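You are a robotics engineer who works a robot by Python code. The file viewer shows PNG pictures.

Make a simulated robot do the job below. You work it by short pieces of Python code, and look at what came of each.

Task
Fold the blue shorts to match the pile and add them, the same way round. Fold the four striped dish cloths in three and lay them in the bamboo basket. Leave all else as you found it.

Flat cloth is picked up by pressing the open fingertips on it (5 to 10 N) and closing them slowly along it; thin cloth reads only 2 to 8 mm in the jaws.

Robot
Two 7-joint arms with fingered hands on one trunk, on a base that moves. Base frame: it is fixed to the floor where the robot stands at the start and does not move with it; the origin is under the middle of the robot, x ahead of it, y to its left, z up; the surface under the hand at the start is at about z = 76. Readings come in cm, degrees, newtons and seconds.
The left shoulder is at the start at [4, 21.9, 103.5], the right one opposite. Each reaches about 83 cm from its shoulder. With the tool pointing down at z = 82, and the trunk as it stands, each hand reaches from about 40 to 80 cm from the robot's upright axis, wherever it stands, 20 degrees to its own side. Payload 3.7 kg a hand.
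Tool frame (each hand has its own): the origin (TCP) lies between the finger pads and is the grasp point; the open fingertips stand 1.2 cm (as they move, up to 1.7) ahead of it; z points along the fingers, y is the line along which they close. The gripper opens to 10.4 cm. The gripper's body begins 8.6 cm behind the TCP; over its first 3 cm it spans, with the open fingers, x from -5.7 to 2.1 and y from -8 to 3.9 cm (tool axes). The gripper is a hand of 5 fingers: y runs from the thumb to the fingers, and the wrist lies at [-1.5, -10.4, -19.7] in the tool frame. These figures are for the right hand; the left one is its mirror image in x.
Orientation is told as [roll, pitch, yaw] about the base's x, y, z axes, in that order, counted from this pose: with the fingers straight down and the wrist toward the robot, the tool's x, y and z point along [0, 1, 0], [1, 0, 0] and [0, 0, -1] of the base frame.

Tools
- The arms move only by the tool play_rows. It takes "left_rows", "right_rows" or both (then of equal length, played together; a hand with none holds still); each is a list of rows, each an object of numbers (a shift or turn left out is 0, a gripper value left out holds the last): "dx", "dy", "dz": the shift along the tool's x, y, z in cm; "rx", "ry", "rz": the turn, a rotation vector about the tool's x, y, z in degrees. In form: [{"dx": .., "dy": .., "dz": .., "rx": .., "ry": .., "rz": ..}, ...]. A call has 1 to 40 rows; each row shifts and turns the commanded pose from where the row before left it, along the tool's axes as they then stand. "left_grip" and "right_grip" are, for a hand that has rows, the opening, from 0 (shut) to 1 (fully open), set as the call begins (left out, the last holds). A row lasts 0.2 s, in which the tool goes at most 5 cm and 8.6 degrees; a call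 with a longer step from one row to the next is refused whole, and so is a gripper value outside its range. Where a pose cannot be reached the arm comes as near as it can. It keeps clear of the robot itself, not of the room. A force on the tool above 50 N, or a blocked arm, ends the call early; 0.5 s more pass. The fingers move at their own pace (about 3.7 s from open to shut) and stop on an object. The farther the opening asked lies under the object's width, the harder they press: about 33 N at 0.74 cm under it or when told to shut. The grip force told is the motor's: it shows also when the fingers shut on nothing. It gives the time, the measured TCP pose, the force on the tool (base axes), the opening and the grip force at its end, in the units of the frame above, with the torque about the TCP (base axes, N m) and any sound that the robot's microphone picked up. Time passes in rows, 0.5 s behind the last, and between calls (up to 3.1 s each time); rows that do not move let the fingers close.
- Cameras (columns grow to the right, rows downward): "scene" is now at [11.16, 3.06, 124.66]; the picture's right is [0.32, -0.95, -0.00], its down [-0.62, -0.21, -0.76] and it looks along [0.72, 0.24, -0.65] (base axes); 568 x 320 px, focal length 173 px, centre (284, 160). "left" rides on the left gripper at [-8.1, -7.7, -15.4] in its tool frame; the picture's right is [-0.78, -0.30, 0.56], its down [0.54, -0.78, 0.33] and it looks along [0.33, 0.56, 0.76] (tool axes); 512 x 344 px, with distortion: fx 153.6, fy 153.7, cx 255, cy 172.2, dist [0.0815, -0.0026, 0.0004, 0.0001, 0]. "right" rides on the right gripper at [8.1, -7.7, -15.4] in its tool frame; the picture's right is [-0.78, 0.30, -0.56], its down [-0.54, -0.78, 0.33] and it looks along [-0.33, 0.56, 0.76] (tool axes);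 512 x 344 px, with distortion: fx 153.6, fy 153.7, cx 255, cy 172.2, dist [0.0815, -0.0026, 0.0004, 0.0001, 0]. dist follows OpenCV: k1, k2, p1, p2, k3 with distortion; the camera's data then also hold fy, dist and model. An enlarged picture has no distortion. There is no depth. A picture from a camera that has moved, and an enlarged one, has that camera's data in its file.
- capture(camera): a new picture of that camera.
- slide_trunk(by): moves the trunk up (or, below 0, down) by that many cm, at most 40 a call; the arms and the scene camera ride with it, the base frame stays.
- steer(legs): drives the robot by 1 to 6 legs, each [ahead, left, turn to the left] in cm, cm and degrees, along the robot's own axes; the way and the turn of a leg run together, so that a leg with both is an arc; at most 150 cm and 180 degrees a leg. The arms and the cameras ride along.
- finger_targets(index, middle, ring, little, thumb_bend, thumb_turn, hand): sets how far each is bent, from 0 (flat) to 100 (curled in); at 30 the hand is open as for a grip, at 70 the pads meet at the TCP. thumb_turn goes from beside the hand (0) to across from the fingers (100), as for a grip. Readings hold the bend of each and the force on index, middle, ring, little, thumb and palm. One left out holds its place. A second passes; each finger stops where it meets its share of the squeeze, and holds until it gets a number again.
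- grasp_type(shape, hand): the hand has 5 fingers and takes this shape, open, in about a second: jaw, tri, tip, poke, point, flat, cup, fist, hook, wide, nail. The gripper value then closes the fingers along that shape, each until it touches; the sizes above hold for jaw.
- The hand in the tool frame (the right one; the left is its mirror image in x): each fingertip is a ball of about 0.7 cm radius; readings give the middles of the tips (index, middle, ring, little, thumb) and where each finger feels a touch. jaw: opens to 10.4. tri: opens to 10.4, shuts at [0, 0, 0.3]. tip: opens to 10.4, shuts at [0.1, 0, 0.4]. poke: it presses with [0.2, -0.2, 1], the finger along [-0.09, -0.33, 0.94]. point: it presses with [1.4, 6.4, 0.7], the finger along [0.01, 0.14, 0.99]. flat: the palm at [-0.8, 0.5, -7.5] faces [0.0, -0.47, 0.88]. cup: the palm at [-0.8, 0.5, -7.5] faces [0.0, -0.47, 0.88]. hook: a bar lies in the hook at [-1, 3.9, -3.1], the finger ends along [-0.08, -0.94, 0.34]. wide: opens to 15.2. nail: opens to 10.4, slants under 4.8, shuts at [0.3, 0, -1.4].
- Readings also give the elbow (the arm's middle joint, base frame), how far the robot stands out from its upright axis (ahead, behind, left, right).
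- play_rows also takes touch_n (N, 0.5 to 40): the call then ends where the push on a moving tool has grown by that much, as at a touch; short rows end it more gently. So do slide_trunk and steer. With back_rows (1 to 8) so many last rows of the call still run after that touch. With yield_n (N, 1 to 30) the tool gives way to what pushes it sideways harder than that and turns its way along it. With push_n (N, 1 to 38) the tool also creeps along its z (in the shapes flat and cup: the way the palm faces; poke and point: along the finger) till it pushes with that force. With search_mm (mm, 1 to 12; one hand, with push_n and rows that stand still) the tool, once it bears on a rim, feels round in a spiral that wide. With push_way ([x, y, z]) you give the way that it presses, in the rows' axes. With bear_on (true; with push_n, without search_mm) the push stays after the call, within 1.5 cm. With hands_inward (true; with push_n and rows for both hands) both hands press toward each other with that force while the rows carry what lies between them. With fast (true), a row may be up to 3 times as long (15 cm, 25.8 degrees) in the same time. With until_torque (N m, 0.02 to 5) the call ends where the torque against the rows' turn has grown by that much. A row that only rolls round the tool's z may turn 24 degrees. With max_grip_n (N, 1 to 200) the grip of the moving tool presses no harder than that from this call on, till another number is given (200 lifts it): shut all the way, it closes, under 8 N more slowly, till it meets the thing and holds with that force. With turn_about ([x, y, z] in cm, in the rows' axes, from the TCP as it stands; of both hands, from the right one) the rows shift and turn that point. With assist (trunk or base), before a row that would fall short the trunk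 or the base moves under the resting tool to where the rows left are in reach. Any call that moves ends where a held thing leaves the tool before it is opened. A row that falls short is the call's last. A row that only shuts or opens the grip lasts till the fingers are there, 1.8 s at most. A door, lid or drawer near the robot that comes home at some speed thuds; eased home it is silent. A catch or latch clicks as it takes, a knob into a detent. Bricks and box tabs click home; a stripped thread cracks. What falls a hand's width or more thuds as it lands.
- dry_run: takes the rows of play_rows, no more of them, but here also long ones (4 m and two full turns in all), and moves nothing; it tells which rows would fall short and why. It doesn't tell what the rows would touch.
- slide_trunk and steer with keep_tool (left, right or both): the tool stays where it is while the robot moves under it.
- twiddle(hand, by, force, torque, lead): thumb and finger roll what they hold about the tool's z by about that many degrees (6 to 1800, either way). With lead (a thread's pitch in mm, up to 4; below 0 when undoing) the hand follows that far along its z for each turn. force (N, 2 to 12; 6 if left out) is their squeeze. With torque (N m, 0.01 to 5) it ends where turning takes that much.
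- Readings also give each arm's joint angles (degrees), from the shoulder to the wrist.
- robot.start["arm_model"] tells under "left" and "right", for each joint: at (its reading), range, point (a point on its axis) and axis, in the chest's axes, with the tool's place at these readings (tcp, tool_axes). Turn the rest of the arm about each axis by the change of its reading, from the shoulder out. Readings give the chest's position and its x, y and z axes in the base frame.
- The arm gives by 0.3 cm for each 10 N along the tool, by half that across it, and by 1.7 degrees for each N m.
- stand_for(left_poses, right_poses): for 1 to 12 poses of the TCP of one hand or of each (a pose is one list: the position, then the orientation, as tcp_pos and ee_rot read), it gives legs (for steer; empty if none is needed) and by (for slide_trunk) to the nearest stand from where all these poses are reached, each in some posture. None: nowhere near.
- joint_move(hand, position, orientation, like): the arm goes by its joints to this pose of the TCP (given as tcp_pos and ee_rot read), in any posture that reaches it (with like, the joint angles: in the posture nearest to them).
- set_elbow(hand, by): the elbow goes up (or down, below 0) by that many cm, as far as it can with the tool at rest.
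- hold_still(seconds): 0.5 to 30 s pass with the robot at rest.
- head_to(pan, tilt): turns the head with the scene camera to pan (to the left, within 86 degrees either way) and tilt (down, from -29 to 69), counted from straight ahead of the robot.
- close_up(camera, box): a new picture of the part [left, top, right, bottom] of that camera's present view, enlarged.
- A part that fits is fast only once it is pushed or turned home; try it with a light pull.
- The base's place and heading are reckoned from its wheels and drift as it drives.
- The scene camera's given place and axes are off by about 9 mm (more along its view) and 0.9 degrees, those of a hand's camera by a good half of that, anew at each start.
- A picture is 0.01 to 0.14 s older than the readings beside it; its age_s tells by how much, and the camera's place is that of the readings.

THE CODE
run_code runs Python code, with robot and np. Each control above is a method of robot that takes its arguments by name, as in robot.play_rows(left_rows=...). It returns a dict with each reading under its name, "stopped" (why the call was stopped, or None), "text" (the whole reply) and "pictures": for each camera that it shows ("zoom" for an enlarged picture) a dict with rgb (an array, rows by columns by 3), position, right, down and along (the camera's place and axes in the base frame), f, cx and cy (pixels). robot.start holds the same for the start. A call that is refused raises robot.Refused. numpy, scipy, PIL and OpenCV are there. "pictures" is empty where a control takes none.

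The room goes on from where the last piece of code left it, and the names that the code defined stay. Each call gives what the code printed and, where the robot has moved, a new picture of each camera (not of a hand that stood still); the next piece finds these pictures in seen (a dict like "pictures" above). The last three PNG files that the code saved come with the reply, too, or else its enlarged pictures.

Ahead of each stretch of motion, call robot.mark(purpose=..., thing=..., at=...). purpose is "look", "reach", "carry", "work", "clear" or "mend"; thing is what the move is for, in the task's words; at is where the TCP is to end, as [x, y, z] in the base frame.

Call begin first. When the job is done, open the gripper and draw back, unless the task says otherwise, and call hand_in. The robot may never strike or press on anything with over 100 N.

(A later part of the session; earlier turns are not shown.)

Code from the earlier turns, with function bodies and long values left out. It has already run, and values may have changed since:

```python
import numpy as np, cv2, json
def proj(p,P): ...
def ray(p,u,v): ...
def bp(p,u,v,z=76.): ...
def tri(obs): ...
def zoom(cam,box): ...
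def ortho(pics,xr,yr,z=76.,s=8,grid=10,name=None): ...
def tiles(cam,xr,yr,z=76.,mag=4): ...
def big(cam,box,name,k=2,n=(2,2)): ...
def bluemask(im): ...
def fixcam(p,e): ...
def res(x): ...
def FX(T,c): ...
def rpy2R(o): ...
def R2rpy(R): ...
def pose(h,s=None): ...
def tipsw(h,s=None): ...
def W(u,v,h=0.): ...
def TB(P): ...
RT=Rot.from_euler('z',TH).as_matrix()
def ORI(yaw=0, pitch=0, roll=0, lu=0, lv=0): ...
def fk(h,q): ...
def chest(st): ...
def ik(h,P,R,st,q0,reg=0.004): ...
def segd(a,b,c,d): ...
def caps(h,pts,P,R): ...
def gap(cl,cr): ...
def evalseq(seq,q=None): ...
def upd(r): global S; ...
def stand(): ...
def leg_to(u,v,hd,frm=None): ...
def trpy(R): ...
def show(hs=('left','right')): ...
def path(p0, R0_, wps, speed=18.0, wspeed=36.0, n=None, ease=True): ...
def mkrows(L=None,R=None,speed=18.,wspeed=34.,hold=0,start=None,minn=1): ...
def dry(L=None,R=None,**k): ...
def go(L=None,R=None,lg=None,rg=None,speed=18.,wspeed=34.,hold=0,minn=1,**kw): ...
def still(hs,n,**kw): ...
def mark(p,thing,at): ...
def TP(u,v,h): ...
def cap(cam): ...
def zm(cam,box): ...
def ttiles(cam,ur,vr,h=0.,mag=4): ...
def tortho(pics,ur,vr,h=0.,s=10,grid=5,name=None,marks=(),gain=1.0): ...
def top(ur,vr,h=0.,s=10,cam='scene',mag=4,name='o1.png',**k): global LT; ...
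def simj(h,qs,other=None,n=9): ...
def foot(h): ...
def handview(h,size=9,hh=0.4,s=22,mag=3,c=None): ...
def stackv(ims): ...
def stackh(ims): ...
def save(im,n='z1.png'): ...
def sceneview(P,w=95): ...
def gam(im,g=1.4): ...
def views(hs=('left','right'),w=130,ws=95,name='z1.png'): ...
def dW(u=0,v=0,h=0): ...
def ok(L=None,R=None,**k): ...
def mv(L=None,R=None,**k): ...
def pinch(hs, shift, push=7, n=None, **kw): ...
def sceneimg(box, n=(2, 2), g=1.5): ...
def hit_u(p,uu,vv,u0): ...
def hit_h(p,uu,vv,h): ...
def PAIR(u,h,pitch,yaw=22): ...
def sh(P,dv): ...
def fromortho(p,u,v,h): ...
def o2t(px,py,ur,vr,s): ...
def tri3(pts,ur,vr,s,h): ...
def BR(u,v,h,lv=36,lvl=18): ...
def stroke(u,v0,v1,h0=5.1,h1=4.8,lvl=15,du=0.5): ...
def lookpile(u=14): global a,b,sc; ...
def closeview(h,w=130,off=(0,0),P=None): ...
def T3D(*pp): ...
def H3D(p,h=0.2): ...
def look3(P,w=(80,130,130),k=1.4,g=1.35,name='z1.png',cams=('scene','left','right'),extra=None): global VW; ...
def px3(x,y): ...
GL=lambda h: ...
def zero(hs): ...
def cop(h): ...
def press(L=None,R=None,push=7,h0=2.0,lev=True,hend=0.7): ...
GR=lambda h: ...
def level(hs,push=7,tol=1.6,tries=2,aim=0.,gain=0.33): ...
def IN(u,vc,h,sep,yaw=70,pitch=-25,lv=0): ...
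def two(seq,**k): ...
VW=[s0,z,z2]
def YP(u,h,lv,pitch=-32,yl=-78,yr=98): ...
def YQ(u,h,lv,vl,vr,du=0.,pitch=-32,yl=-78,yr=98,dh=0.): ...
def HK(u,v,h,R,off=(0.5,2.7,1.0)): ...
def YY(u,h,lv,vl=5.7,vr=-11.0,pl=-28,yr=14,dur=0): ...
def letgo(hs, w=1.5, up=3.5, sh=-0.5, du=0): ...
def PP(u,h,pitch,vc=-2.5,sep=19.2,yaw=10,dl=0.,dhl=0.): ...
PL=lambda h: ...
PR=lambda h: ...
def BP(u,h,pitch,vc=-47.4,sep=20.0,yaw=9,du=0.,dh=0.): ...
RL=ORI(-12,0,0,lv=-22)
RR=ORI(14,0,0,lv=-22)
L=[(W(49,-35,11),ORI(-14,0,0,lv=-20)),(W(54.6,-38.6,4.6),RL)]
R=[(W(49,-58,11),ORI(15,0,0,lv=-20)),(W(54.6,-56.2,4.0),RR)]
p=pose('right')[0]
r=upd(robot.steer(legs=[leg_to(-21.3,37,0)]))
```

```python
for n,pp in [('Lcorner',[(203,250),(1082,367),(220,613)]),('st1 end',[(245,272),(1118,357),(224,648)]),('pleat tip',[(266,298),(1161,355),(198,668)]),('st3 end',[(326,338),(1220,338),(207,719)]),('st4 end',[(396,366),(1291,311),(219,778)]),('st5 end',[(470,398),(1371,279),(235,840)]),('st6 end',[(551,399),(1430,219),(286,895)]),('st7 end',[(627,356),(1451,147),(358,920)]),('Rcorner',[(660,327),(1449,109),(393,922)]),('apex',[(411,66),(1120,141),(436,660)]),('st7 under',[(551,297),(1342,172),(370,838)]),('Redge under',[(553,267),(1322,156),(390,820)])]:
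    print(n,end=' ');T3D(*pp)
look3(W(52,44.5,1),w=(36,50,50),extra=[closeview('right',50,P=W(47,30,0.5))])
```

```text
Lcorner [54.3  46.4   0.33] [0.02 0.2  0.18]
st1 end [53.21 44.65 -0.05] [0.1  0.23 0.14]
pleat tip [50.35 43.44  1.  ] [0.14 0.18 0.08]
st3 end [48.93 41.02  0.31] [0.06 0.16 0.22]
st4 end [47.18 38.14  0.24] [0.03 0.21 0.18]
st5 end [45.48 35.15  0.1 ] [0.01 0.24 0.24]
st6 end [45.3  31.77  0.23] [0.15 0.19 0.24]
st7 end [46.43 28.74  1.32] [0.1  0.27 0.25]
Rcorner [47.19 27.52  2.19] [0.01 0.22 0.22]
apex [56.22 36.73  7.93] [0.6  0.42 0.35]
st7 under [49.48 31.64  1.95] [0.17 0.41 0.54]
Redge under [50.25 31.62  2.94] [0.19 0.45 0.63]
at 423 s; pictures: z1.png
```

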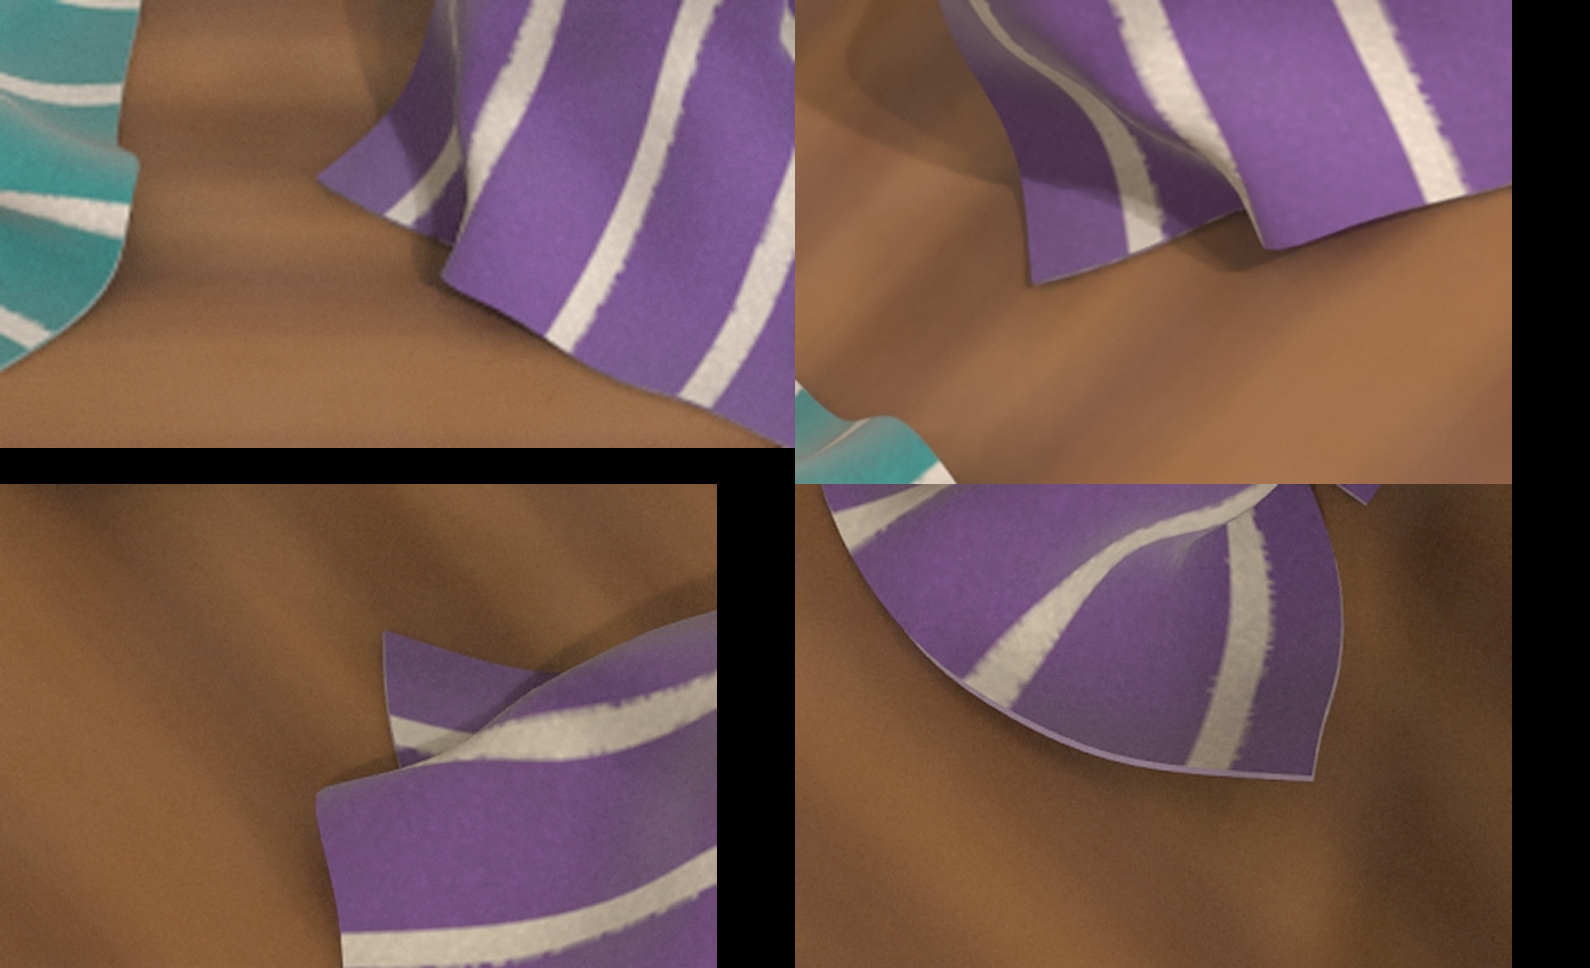

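```python
RG=ORI(50,-28);G=W(47.95,29.75,2.4);fw=dW(np.cos(np.radians(50)),np.sin(np.radians(50)),0)
R=[(W(42,22.5,11),ORI(38,-22)),(G-2.2*fw+[0,0,1.0],RG)]
evalseq([(stand(),pose('left'),b) for b in R+[(G,RG)]])
mark('reach','purple dish cloth: right corner',G)
mv(R=R,rg=0.26,speed=16)
show(('right',));print([np.round(TB(t),2) for t in tipsw('right')])
look3(W(47,28.7,1.5),w=(45,70,80))
```

```text
(np.float64(-20.9), np.float64(37.5), np.float64(-0.1), 114.97)  l e=0.0/0 q=[ 60  38 -48 103  41 -74  29] el=[ 6 78 27] r e=0.0/0 q=[ 46  35 -42  82  65 -43 -14] el=[ 3 -2 21] gap 23.2
(np.float64(-20.9), np.float64(37.5), np.float64(-0.1), 114.97)  l e=0.0/0 q=[ 60  38 -48 103  41 -74  29] el=[ 6 78 27] r e=0.0/0 q=[ 48  14 -30  46  87 -44 -66] el=[ 7  9 19] gap 26.9
(np.float64(-20.9), np.float64(37.5), np.float64(-0.1), 114.97)  l e=0.0/0 q=[ 60  38 -48 103  41 -74  29] el=[ 6 78 27] r e=0.0/0 q=[ 51   9 -29  36  89 -43 -73] el=[ 9 11 20] gap 25.9
t 425.1 stand (np.float64(-20.9), np.float64(37.5), np.float64(-0.1), 114.94)
R uvh [46.54 28.16  3.42] rpy [ -0. -28.  50.] F [0.6, 1.6, -0.9] w 2.72 g 0.1 ff [0.0, 0.0, 0.1, 0.1, 0.0, 0.1] q [ 49  18 -41  49  96 -39 -65] el [ 7.  7. 20.]
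[array([47.33, 30.05,  4.04]), array([48.7 , 29.08,  4.04]), array([49.86, 27.89,  4.47]), array([50.67, 26.65,  5.53]), array([45.4 , 26.75,  2.1 ])]
at 425 s; pictures: scene, right, z1.png
```

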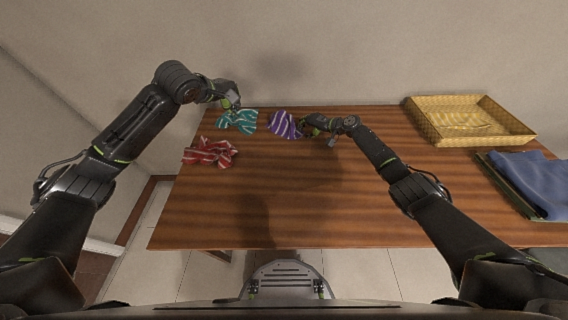

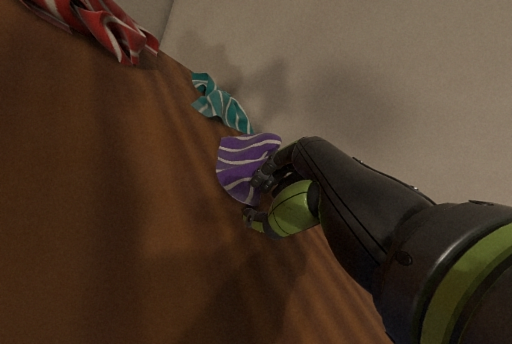

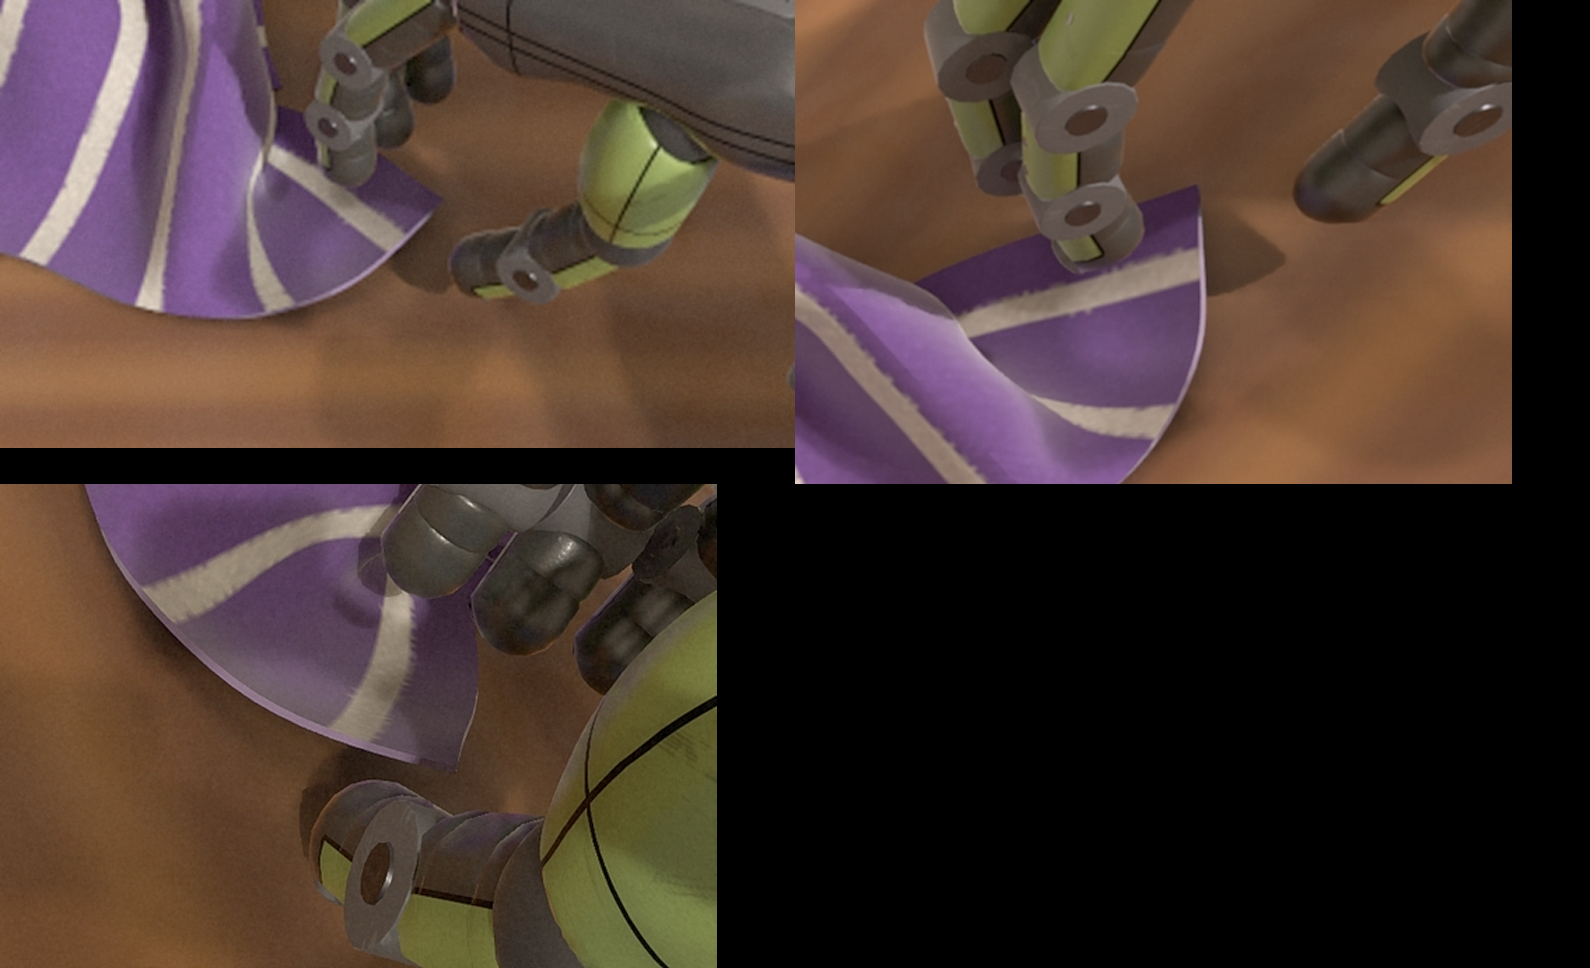

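```python
T3D((482,262),(1330,187),(370,838));T3D((442,201),(1197,186),(456,771));T3D((395,241),(1202,262),(355,735));T3D((349,160),(1108,232),(432,548));T3D((272,150),(963,325),(398,598))
```

```text
[45.08 26.83  2.  ] [0.08 0.24 0.2 ]
[47.18 27.51  2.17] [0.08 0.24 0.31]
[46.42 28.69  1.47] [0.11 0.3  0.34]
[46.69 30.04  4.06] [0.09 0.28 0.31]
[49.95 31.44  1.18] [0.36 0.37 0.34]
at 425 s; pictures: none, as the robot has not moved
```

```python
G=W(48.15,29.7,2.35)
mv(R=[(G-1.7*fw+[0,0,0.05],RG),(G,RG)],speed=5)
still(('right',),6,right_grip=0,max_grip_n=12)
show(('right',))
mark('work','purple dish cloth: lift it by the corner',W(36,26,37))
mv(R=[(G+dW(-1.5,-1.5,4),ORI(45,-26))],speed=7)
look3(pose('right')[0]+[0,0,-1.5],w=(70,110,110))
```

```text
t 429.3 stand (np.float64(-20.9), np.float64(37.5), np.float64(-0.1), 114.94)
R uvh [48.19 29.73  2.31] rpy [ -0. -28.  50.] F [0.8, 1.6, -0.9] w 0.0 g 12.0 ff [0.0, 0.0, 0.1, 0.0, 0.1, 0.1] q [ 53  12 -39  37  98 -40 -73] el [ 9. 10. 21.]
at 431 s; pictures: scene, right, z1.png
```

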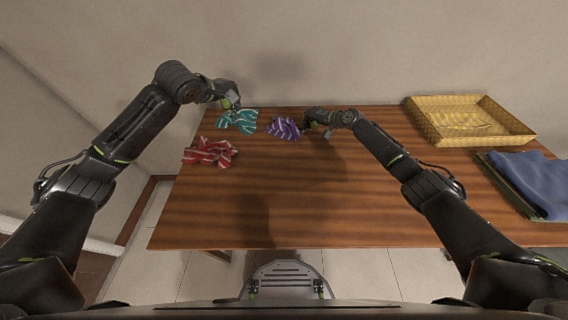

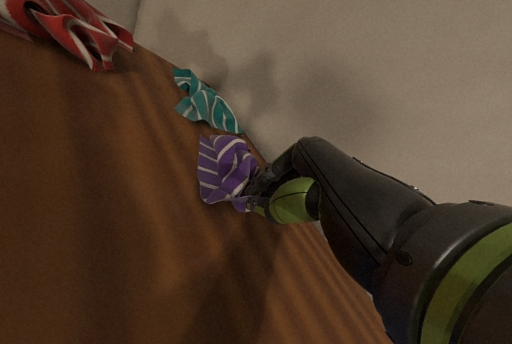

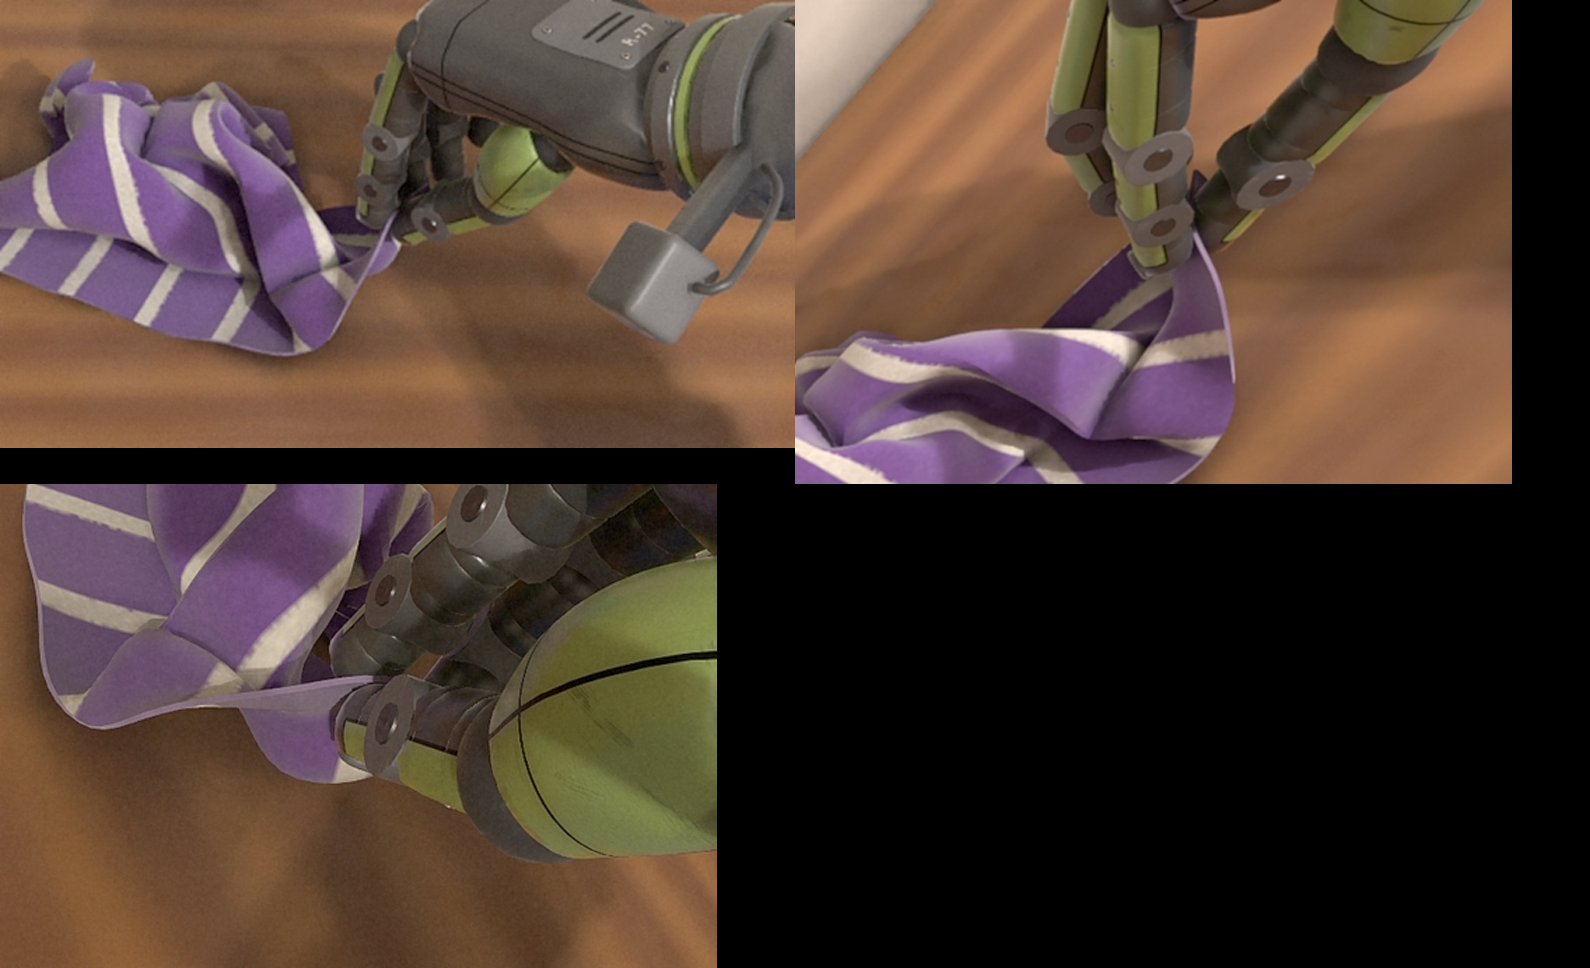

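```python
top((36,70),(18,58),1.0,25,mag=6,name='o2.png',gain=1.3)
look3(W(52,42,1),w=(60,110,130))
```

```text
at 431 s; pictures: o2.png, z1.png
```

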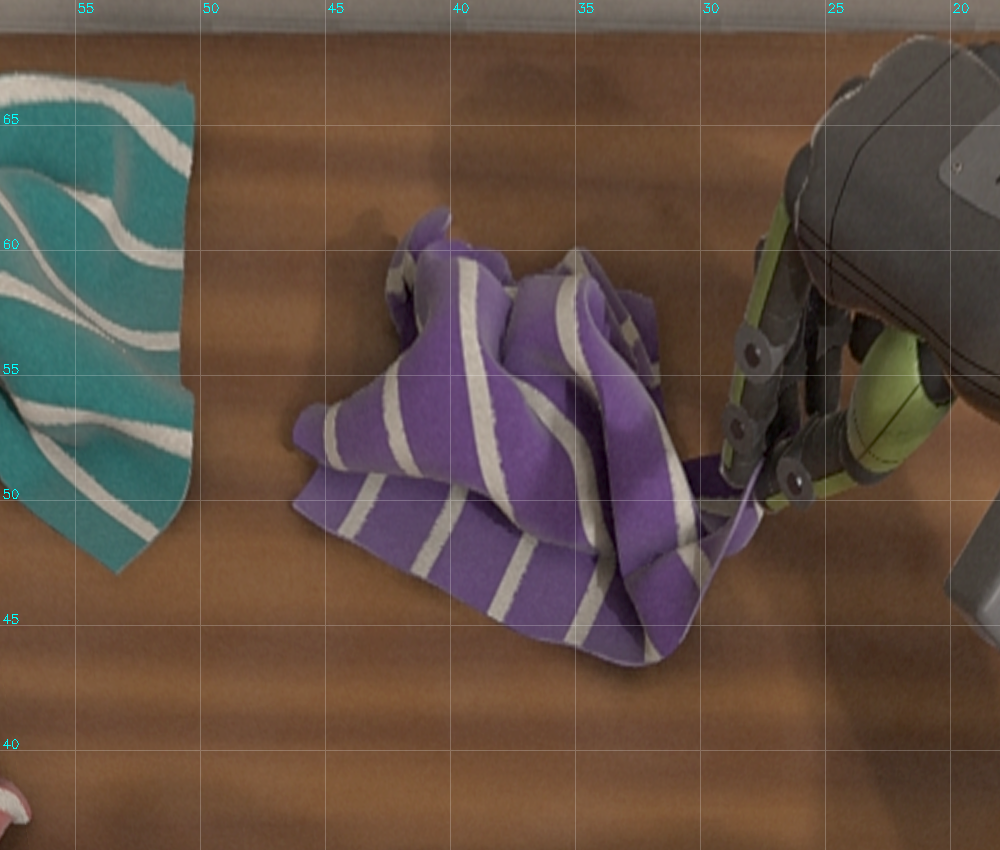

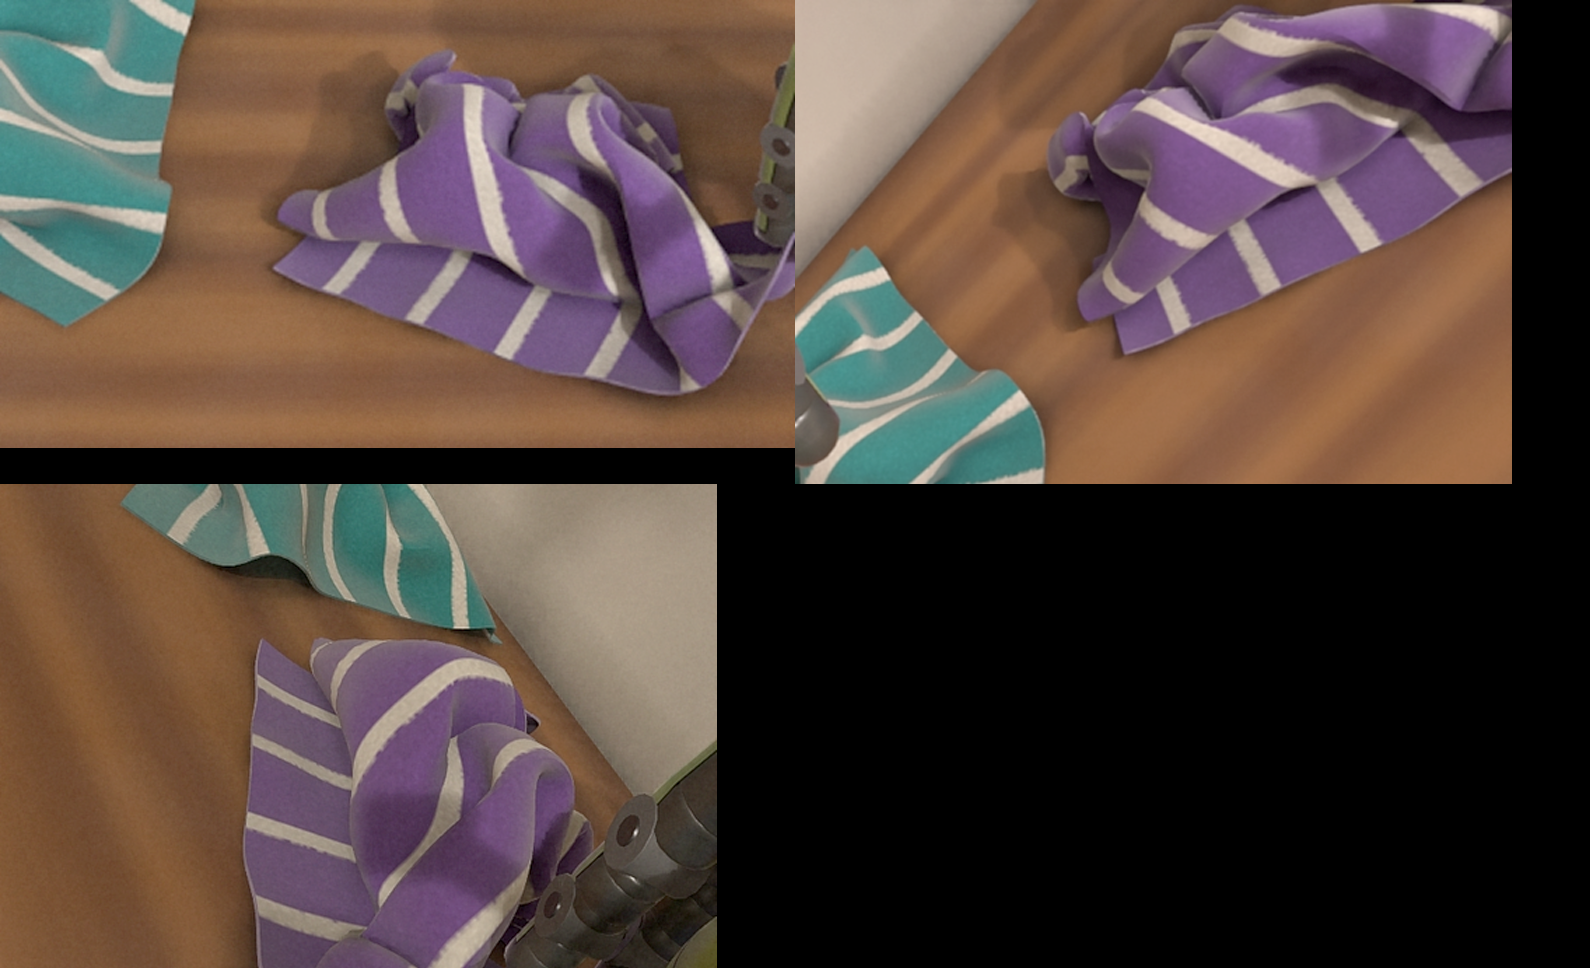

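```python
R=[(W(42,27,16),ORI(32,-24)),(W(35,26.5,29),ORI(18,-20,0,lu=-10)),(W(31,26,38),ORI(10,-18,0,lu=-20))]
print(np.round(R[-1][1][:,2]@RT,2))
evalseq([(stand(),pose('left'),b) for b in R])
```

```text
[ 0.3  -0.27 -0.91]
(np.float64(-20.9), np.float64(37.5), np.float64(-0.1), 114.95)  l e=0.0/0 q=[ 59  38 -47 103  41 -74  29] el=[ 6 78 27] r e=0.0/0 q=[ 46  28 -37  90  45 -51   4] el=[ 5  2 20] gap 16.2
(np.float64(-20.9), np.float64(37.5), np.float64(-0.1), 114.95)  l e=0.0/0 q=[ 60  38 -48 103  41 -74  29] el=[ 6 78 27] r e=0.0/0 q=[ 63  27 -42 111  33 -91  29] el=[ 9  2 27] gap 10.4
(np.float64(-20.9), np.float64(37.5), np.float64(-0.1), 114.95)  l e=0.0/0 q=[ 60  38 -48 103  41 -74  29] el=[ 6 78 27] r e=0.0/0 q=[  91   29  -60  111   45 -106   42] el=[11  2 40] gap 11.8
at 431 s; pictures: none, as the robot has not moved
```

```python
R=[(W(42,27,16),ORI(32,-24,0,lu=4)),(W(36,26.5,29),ORI(16,-22,0,lu=14)),(W(33,26,38),ORI(6,-20,0,lu=22))]
evalseq([(stand(),pose('left'),b) for b in R])
mv(R=R,speed=16,hold=5)
show()
q=sceneimg((230,20,400,200));save(gam(q['rgb']),'o1.png')
look3(W(33,28,18),w=(170,230,230))
```

```text
(np.float64(-20.9), np.float64(37.5), np.float64(-0.1), 114.95)  l e=0.0/0 q=[ 59  38 -47 103  41 -74  29] el=[ 6 78 27] r e=0.0/0 q=[ 44  28 -36  90  48 -48   3] el=[ 4  1 19] gap 16.9
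(np.float64(-20.9), np.float64(37.5), np.float64(-0.1), 114.95)  l e=0.0/0 q=[ 60  38 -48 103  41 -74  29] el=[ 6 78 27] r e=0.0/0 q=[ 49  28 -28 112  36 -76  36] el=[ 5  1 21] gap 14.9
(np.float64(-20.9), np.float64(37.5), np.float64(-0.1), 114.95)  l e=0.0/0 q=[ 60  38 -48 103  41 -74  29] el=[ 6 78 27] r e=0.0/0 q=[ 63  29 -28 116  41 -93  54] el=[ 9  1 27] gap 18.9
t 434.8 stand (np.float64(-20.9), np.float64(37.5), np.float64(-0.1), 114.87)
L uvh [37.94 53.26 21.99] rpy [  5. -14. -19.] F [-0.1, 0.5, -0.1] w 0.39 g 0.1 ff [0.0, 0.0, 0.1, 0.1, 0.1, 0.0] q [ 59  38 -47 105  40 -75  30] el [ 6. 78. 26.]
R uvh [32.94 25.89 37.97] rpy [ 23. -21.  -2.] F [1.0, 1.8, -1.2] w 0.0 g 11.8 ff [0.0, 0.0, 0.0, 0.0, 0.0, 0.1] q [ 67  34 -33 117  44 -89  58] el [ 8. -1. 29.]
at 438 s; pictures: scene, right, o1.png, z1.png
```

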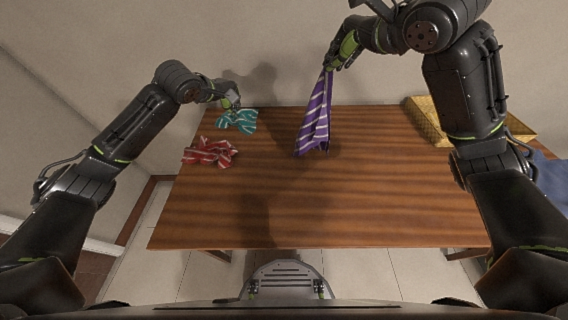

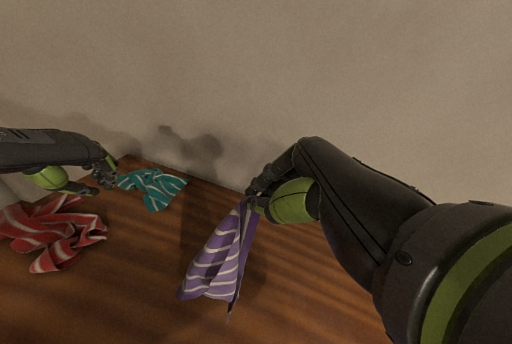

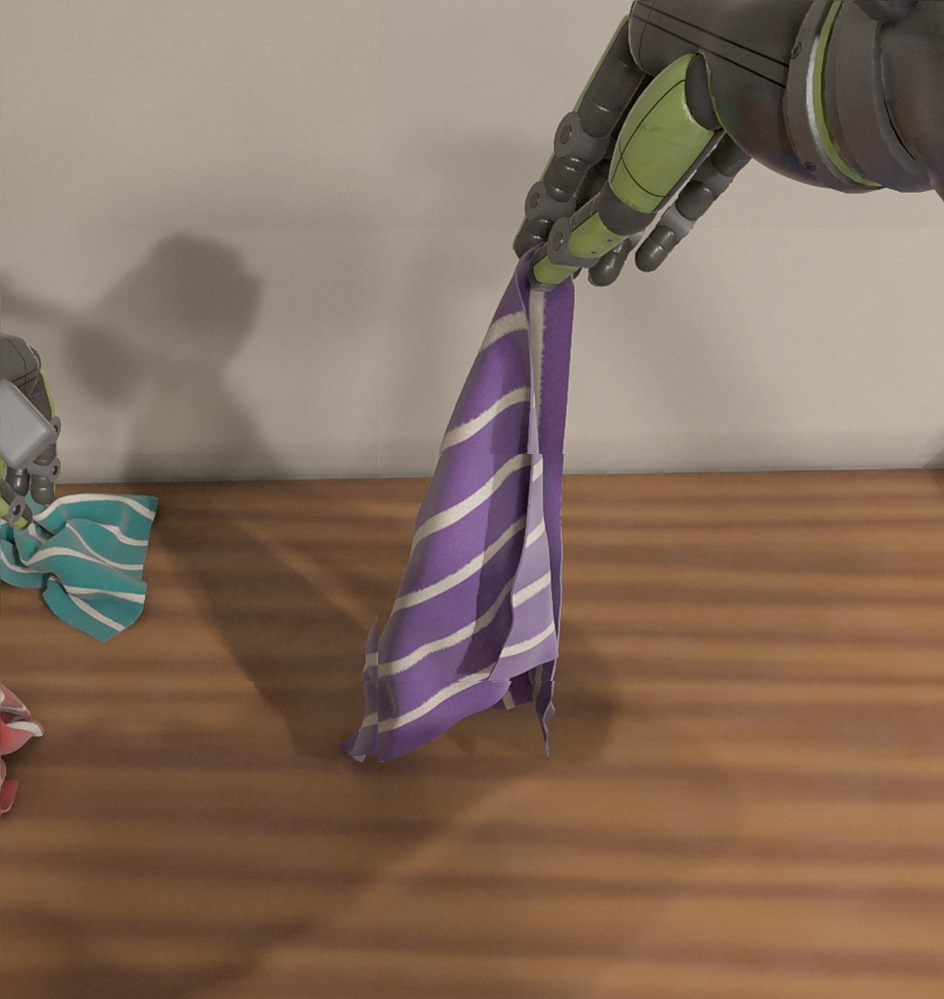

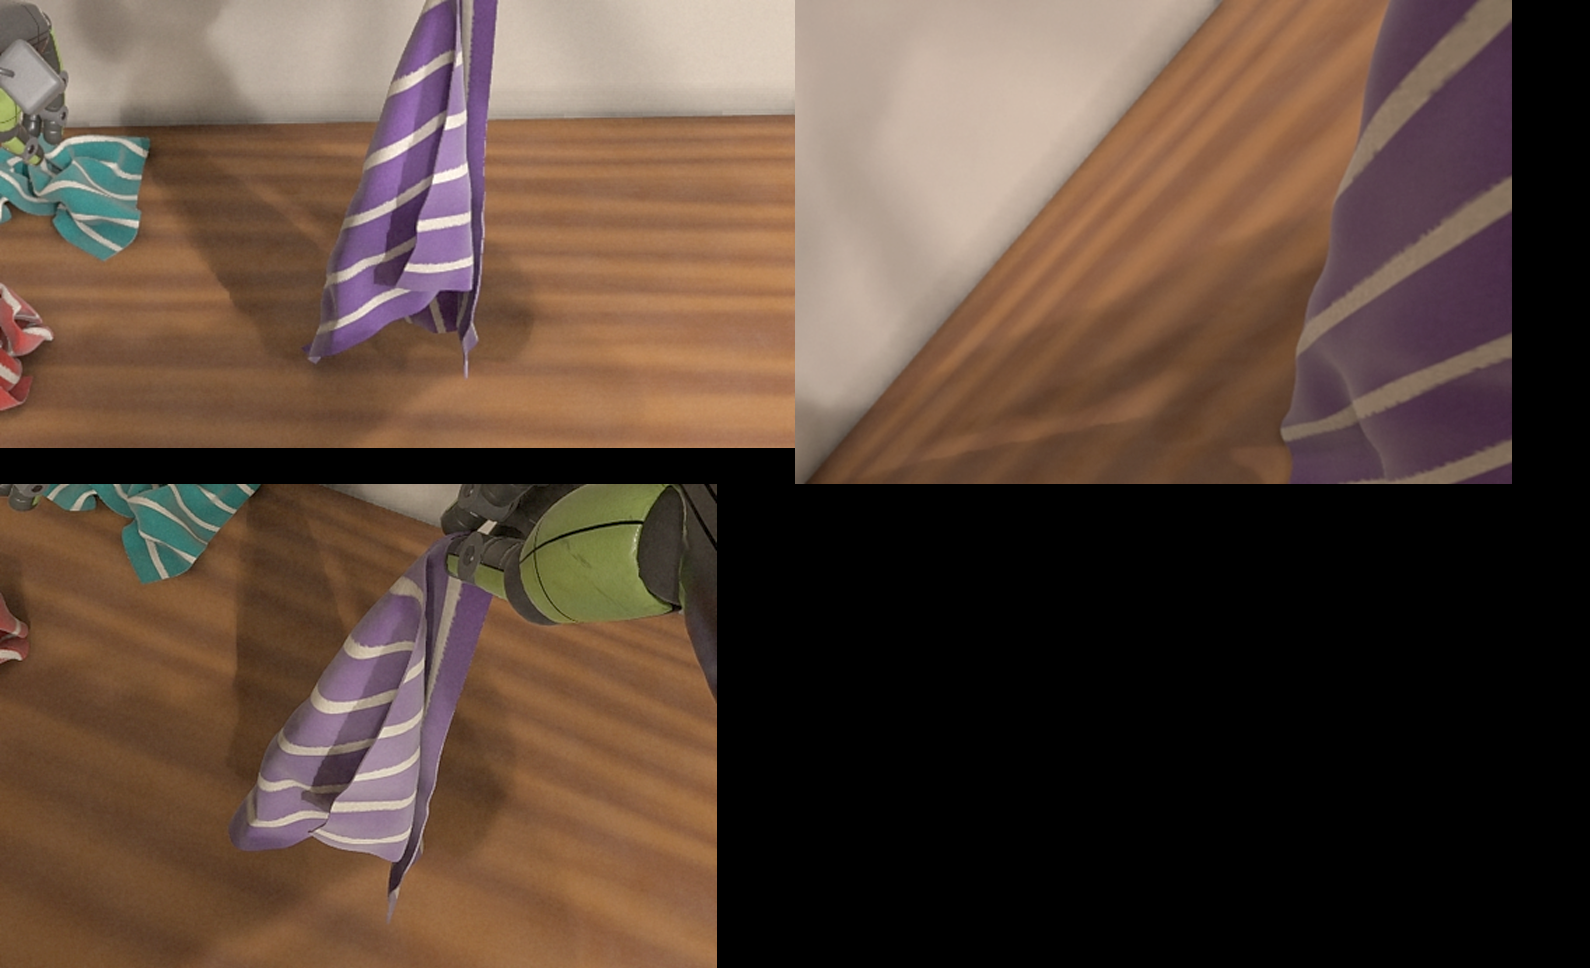

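```python
look3(W(29,27,17),w=(70,200,110),extra=[sceneview(W(30,27,28),70)])
```

```text
at 440 s; pictures: z1.png
```

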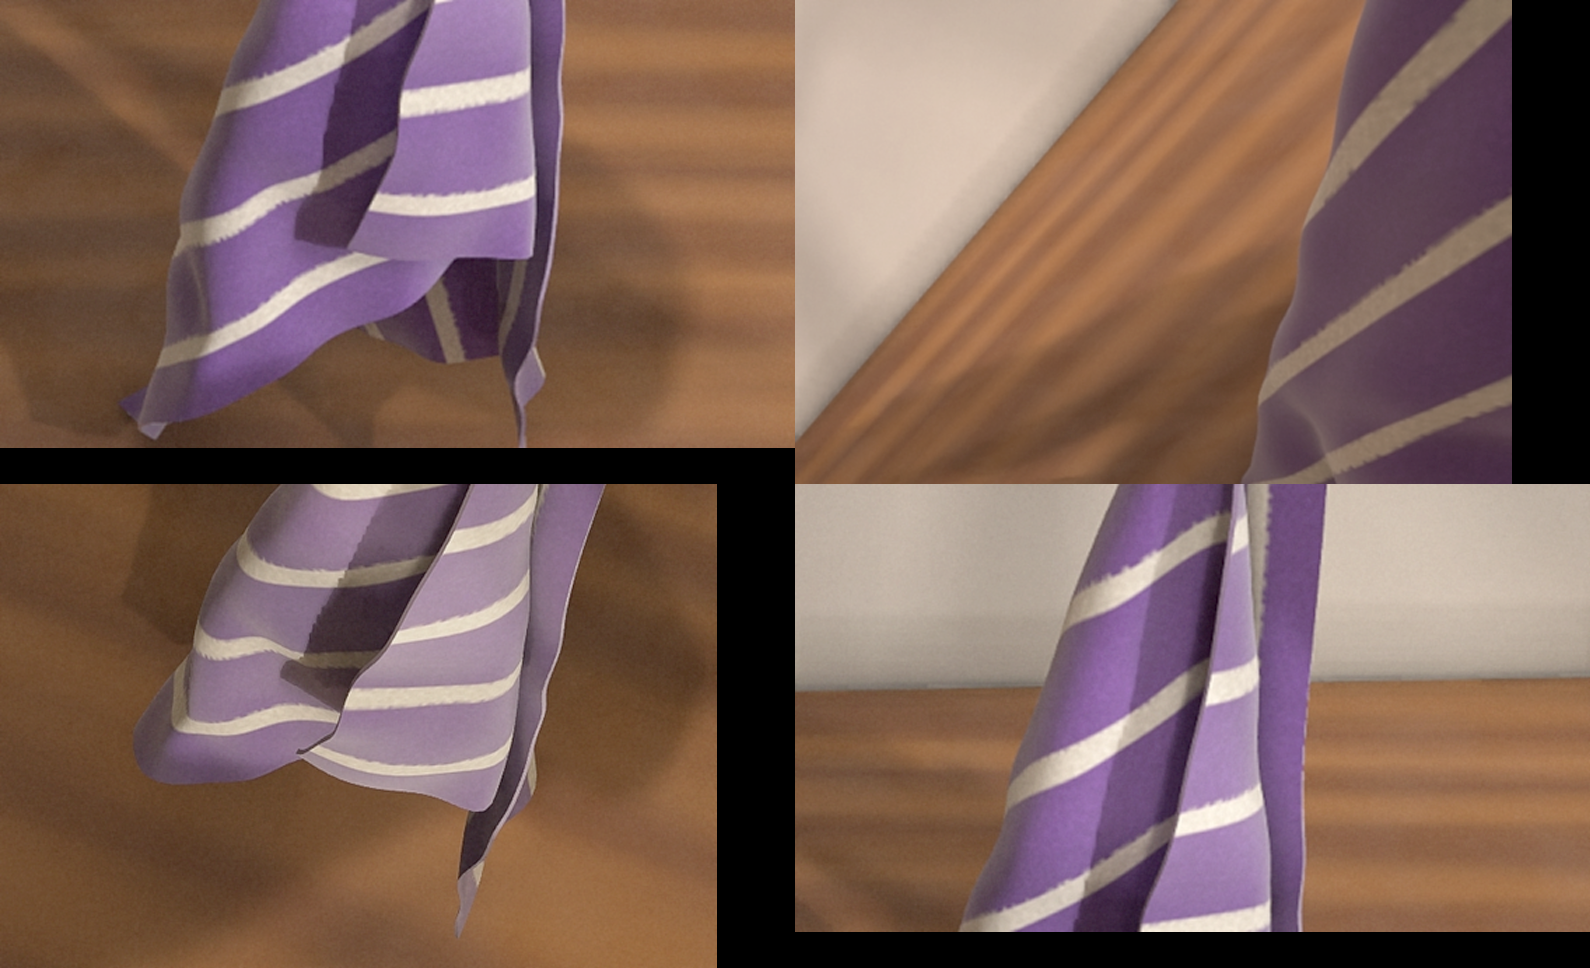

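```python
print(TB(VW[0]['position']),TB(VW[2]['position']),TB(VW[1]['position']))
for n,pp in [('C2',[(347,247),(298,752)]),('st1 end',[(373,203),(322,745)]),('st2 end',[(401,106),(345,703)]),('st3 end',[(434,12),(396,638)]),('fold bottom',[(532,257),(488,810)]),('st1 at fold',[(533,188),(508,752)]),('st2 at fold',[(530,83),(518,682)]),('shadow tip',[(296,238),(280,670)]),('back st1 left',[(160,358),(178,722)]),('back st2 left',[(180,238),(198,640)]),('C4',[(522,447),(459,936)])]:
    print(n,end=' ');T3D(*pp)
```

```text
[-9.9  37.11 57.13] [19.4  27.73 51.29] [24.86 48.11 34.59]
C2 [28.39 28.39 16.71] [0.07 0.07]
st1 end [28.18 27.89 18.64] [0.1 0.1]
st2 end [28.06 27.67 22.3 ] [0.05 0.05]
st3 end [28.74 27.11 24.8 ] [0.05 0.05]
fold bottom [28.7  22.99 15.87] [0.04 0.04]
st1 at fold [29.52 23.14 17.8 ] [0.08 0.08]
st2 at fold [29.91 23.82 21.35] [0.09 0.09]
shadow tip [30.45 29.62 15.03] [0.07 0.07]
back st1 left [30.16 32.85  9.66] [0.57 0.57]
back st2 left [30.84 32.6  14.48] [0.36 0.36]
C4 [27.51 22.01  8.46] [0.12 0.12]
at 440 s; pictures: none, as the robot has not moved
```

```python
RG=ORI(0,-35,0,lu=-82);print(np.round(RG.T@RT,2))
G=W(28.0,26.5,18.3)
L=[(W(30,46,21),ORI(-8,-28,0,lu=-45)),(W(26.9,33.2,18.6),RG)]
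evalseq([(stand(),a,pose('right')) for a in L+[(G,RG)]])
print(ok(L+[(G,RG)]))
```

```text
[[ 0.    0.14 -0.99]
 [ 0.82  0.57  0.08]
 [ 0.57 -0.81 -0.11]]
(np.float64(-20.9), np.float64(37.5), np.float64(-0.1), 114.87)  l e=0.0/0 q=[ 13  22 -18 126  17 -52  57] el=[-8 71 10] r e=0.0/0 q=[ 68  35 -35 116  45 -87  59] el=[ 8 -2 30] gap 22.4
(np.float64(-20.9), np.float64(37.5), np.float64(-0.1), 114.87)  l e=0.0/0 q=[ -7 -12 -24 118 -14 -28  81] el=[-19  52   8] r e=0.0/0 q=[ 69  36 -37 116  46 -86  60] el=[ 8 -2 31] gap 18.1
(np.float64(-20.9), np.float64(37.5), np.float64(-0.1), 114.87)  l e=0.0/0 q=[ -1 -14 -34 107 -37 -29 104] el=[-16  50   8] r e=0.0/0 q=[ 70  37 -39 116  47 -85  61] el=[ 8 -3 31] gap 16.0
True
at 440 s; pictures: scene
```

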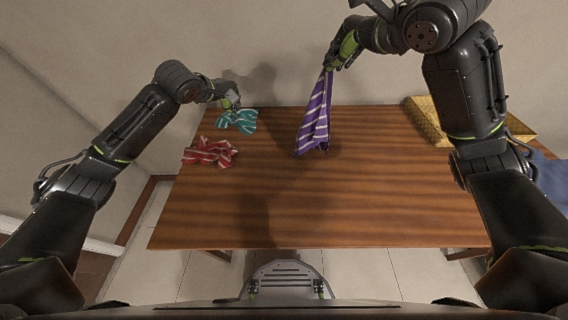

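```python
RG=ORI(0,-26,0,lu=-76);print(np.round(RG.T@RT,2))
G=W(27.9,26.5,18.3)
L=[(W(31,46,22),ORI(-8,-22,0,lu=-42)),(W(26.8,33.5,19),RG)]
evalseq([(stand(),a,pose('right')) for a in L+[(G,RG)]])
mark('reach','purple dish cloth: second corner',G)
mv(L=L,lg=0.23,speed=16,hold=2)
show(('left',));print([np.round(TB(t),2) for t in tipsw('left')])
look3(W(28.5,29.5,18),w=(70,130,110))
```

```text
[[ 0.    0.24 -0.97]
 [ 0.9   0.43  0.11]
 [ 0.44 -0.87 -0.22]]
(np.float64(-20.9), np.float64(37.5), np.float64(-0.1), 114.87)  l e=0.0/0 q=[ 23  29 -23 123  26 -57  60] el=[-4 74 13] r e=0.0/0 q=[ 68  35 -35 116  45 -87  59] el=[ 8 -2 30] gap 20.8
(np.float64(-20.9), np.float64(37.5), np.float64(-0.1), 114.87)  l e=0.0/0 q=[  1  -2 -25 120   1 -38  75] el=[-15  57   7] r e=0.0/0 q=[ 69  36 -37 116  46 -86  60] el=[ 8 -2 31] gap 17.8
(np.float64(-20.9), np.float64(37.5), np.float64(-0.1), 114.87)  l e=0.0/0 q=[  5  -9 -33 110 -14 -36  85] el=[-13  53   8] r e=0.0/0 q=[ 70  37 -39 116  47 -85  61] el=[ 8 -3 31] gap 15.8
t 443.6 stand (np.float64(-20.9), np.float64(37.5), np.float64(-0.1), 114.95)
L uvh [26.8  33.4  19.02] rpy [-77.  -6.  25.] F [0.1, 0.6, -0.2] w 2.21 g 0.0 ff [0.0, 0.1, 0.0, 0.1, 0.0, 0.0] q [  6   8 -34 121 -10 -40  96] el [-12.  63.   7.]
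[array([28.7 , 33.75, 19.68]), array([28.66, 34.1 , 18.06]), array([28.67, 34.94, 16.54]), array([28.31, 36.39, 15.38]), array([25.23, 32.25, 18.75])]
at 444 s; pictures: scene, left, z1.png
```

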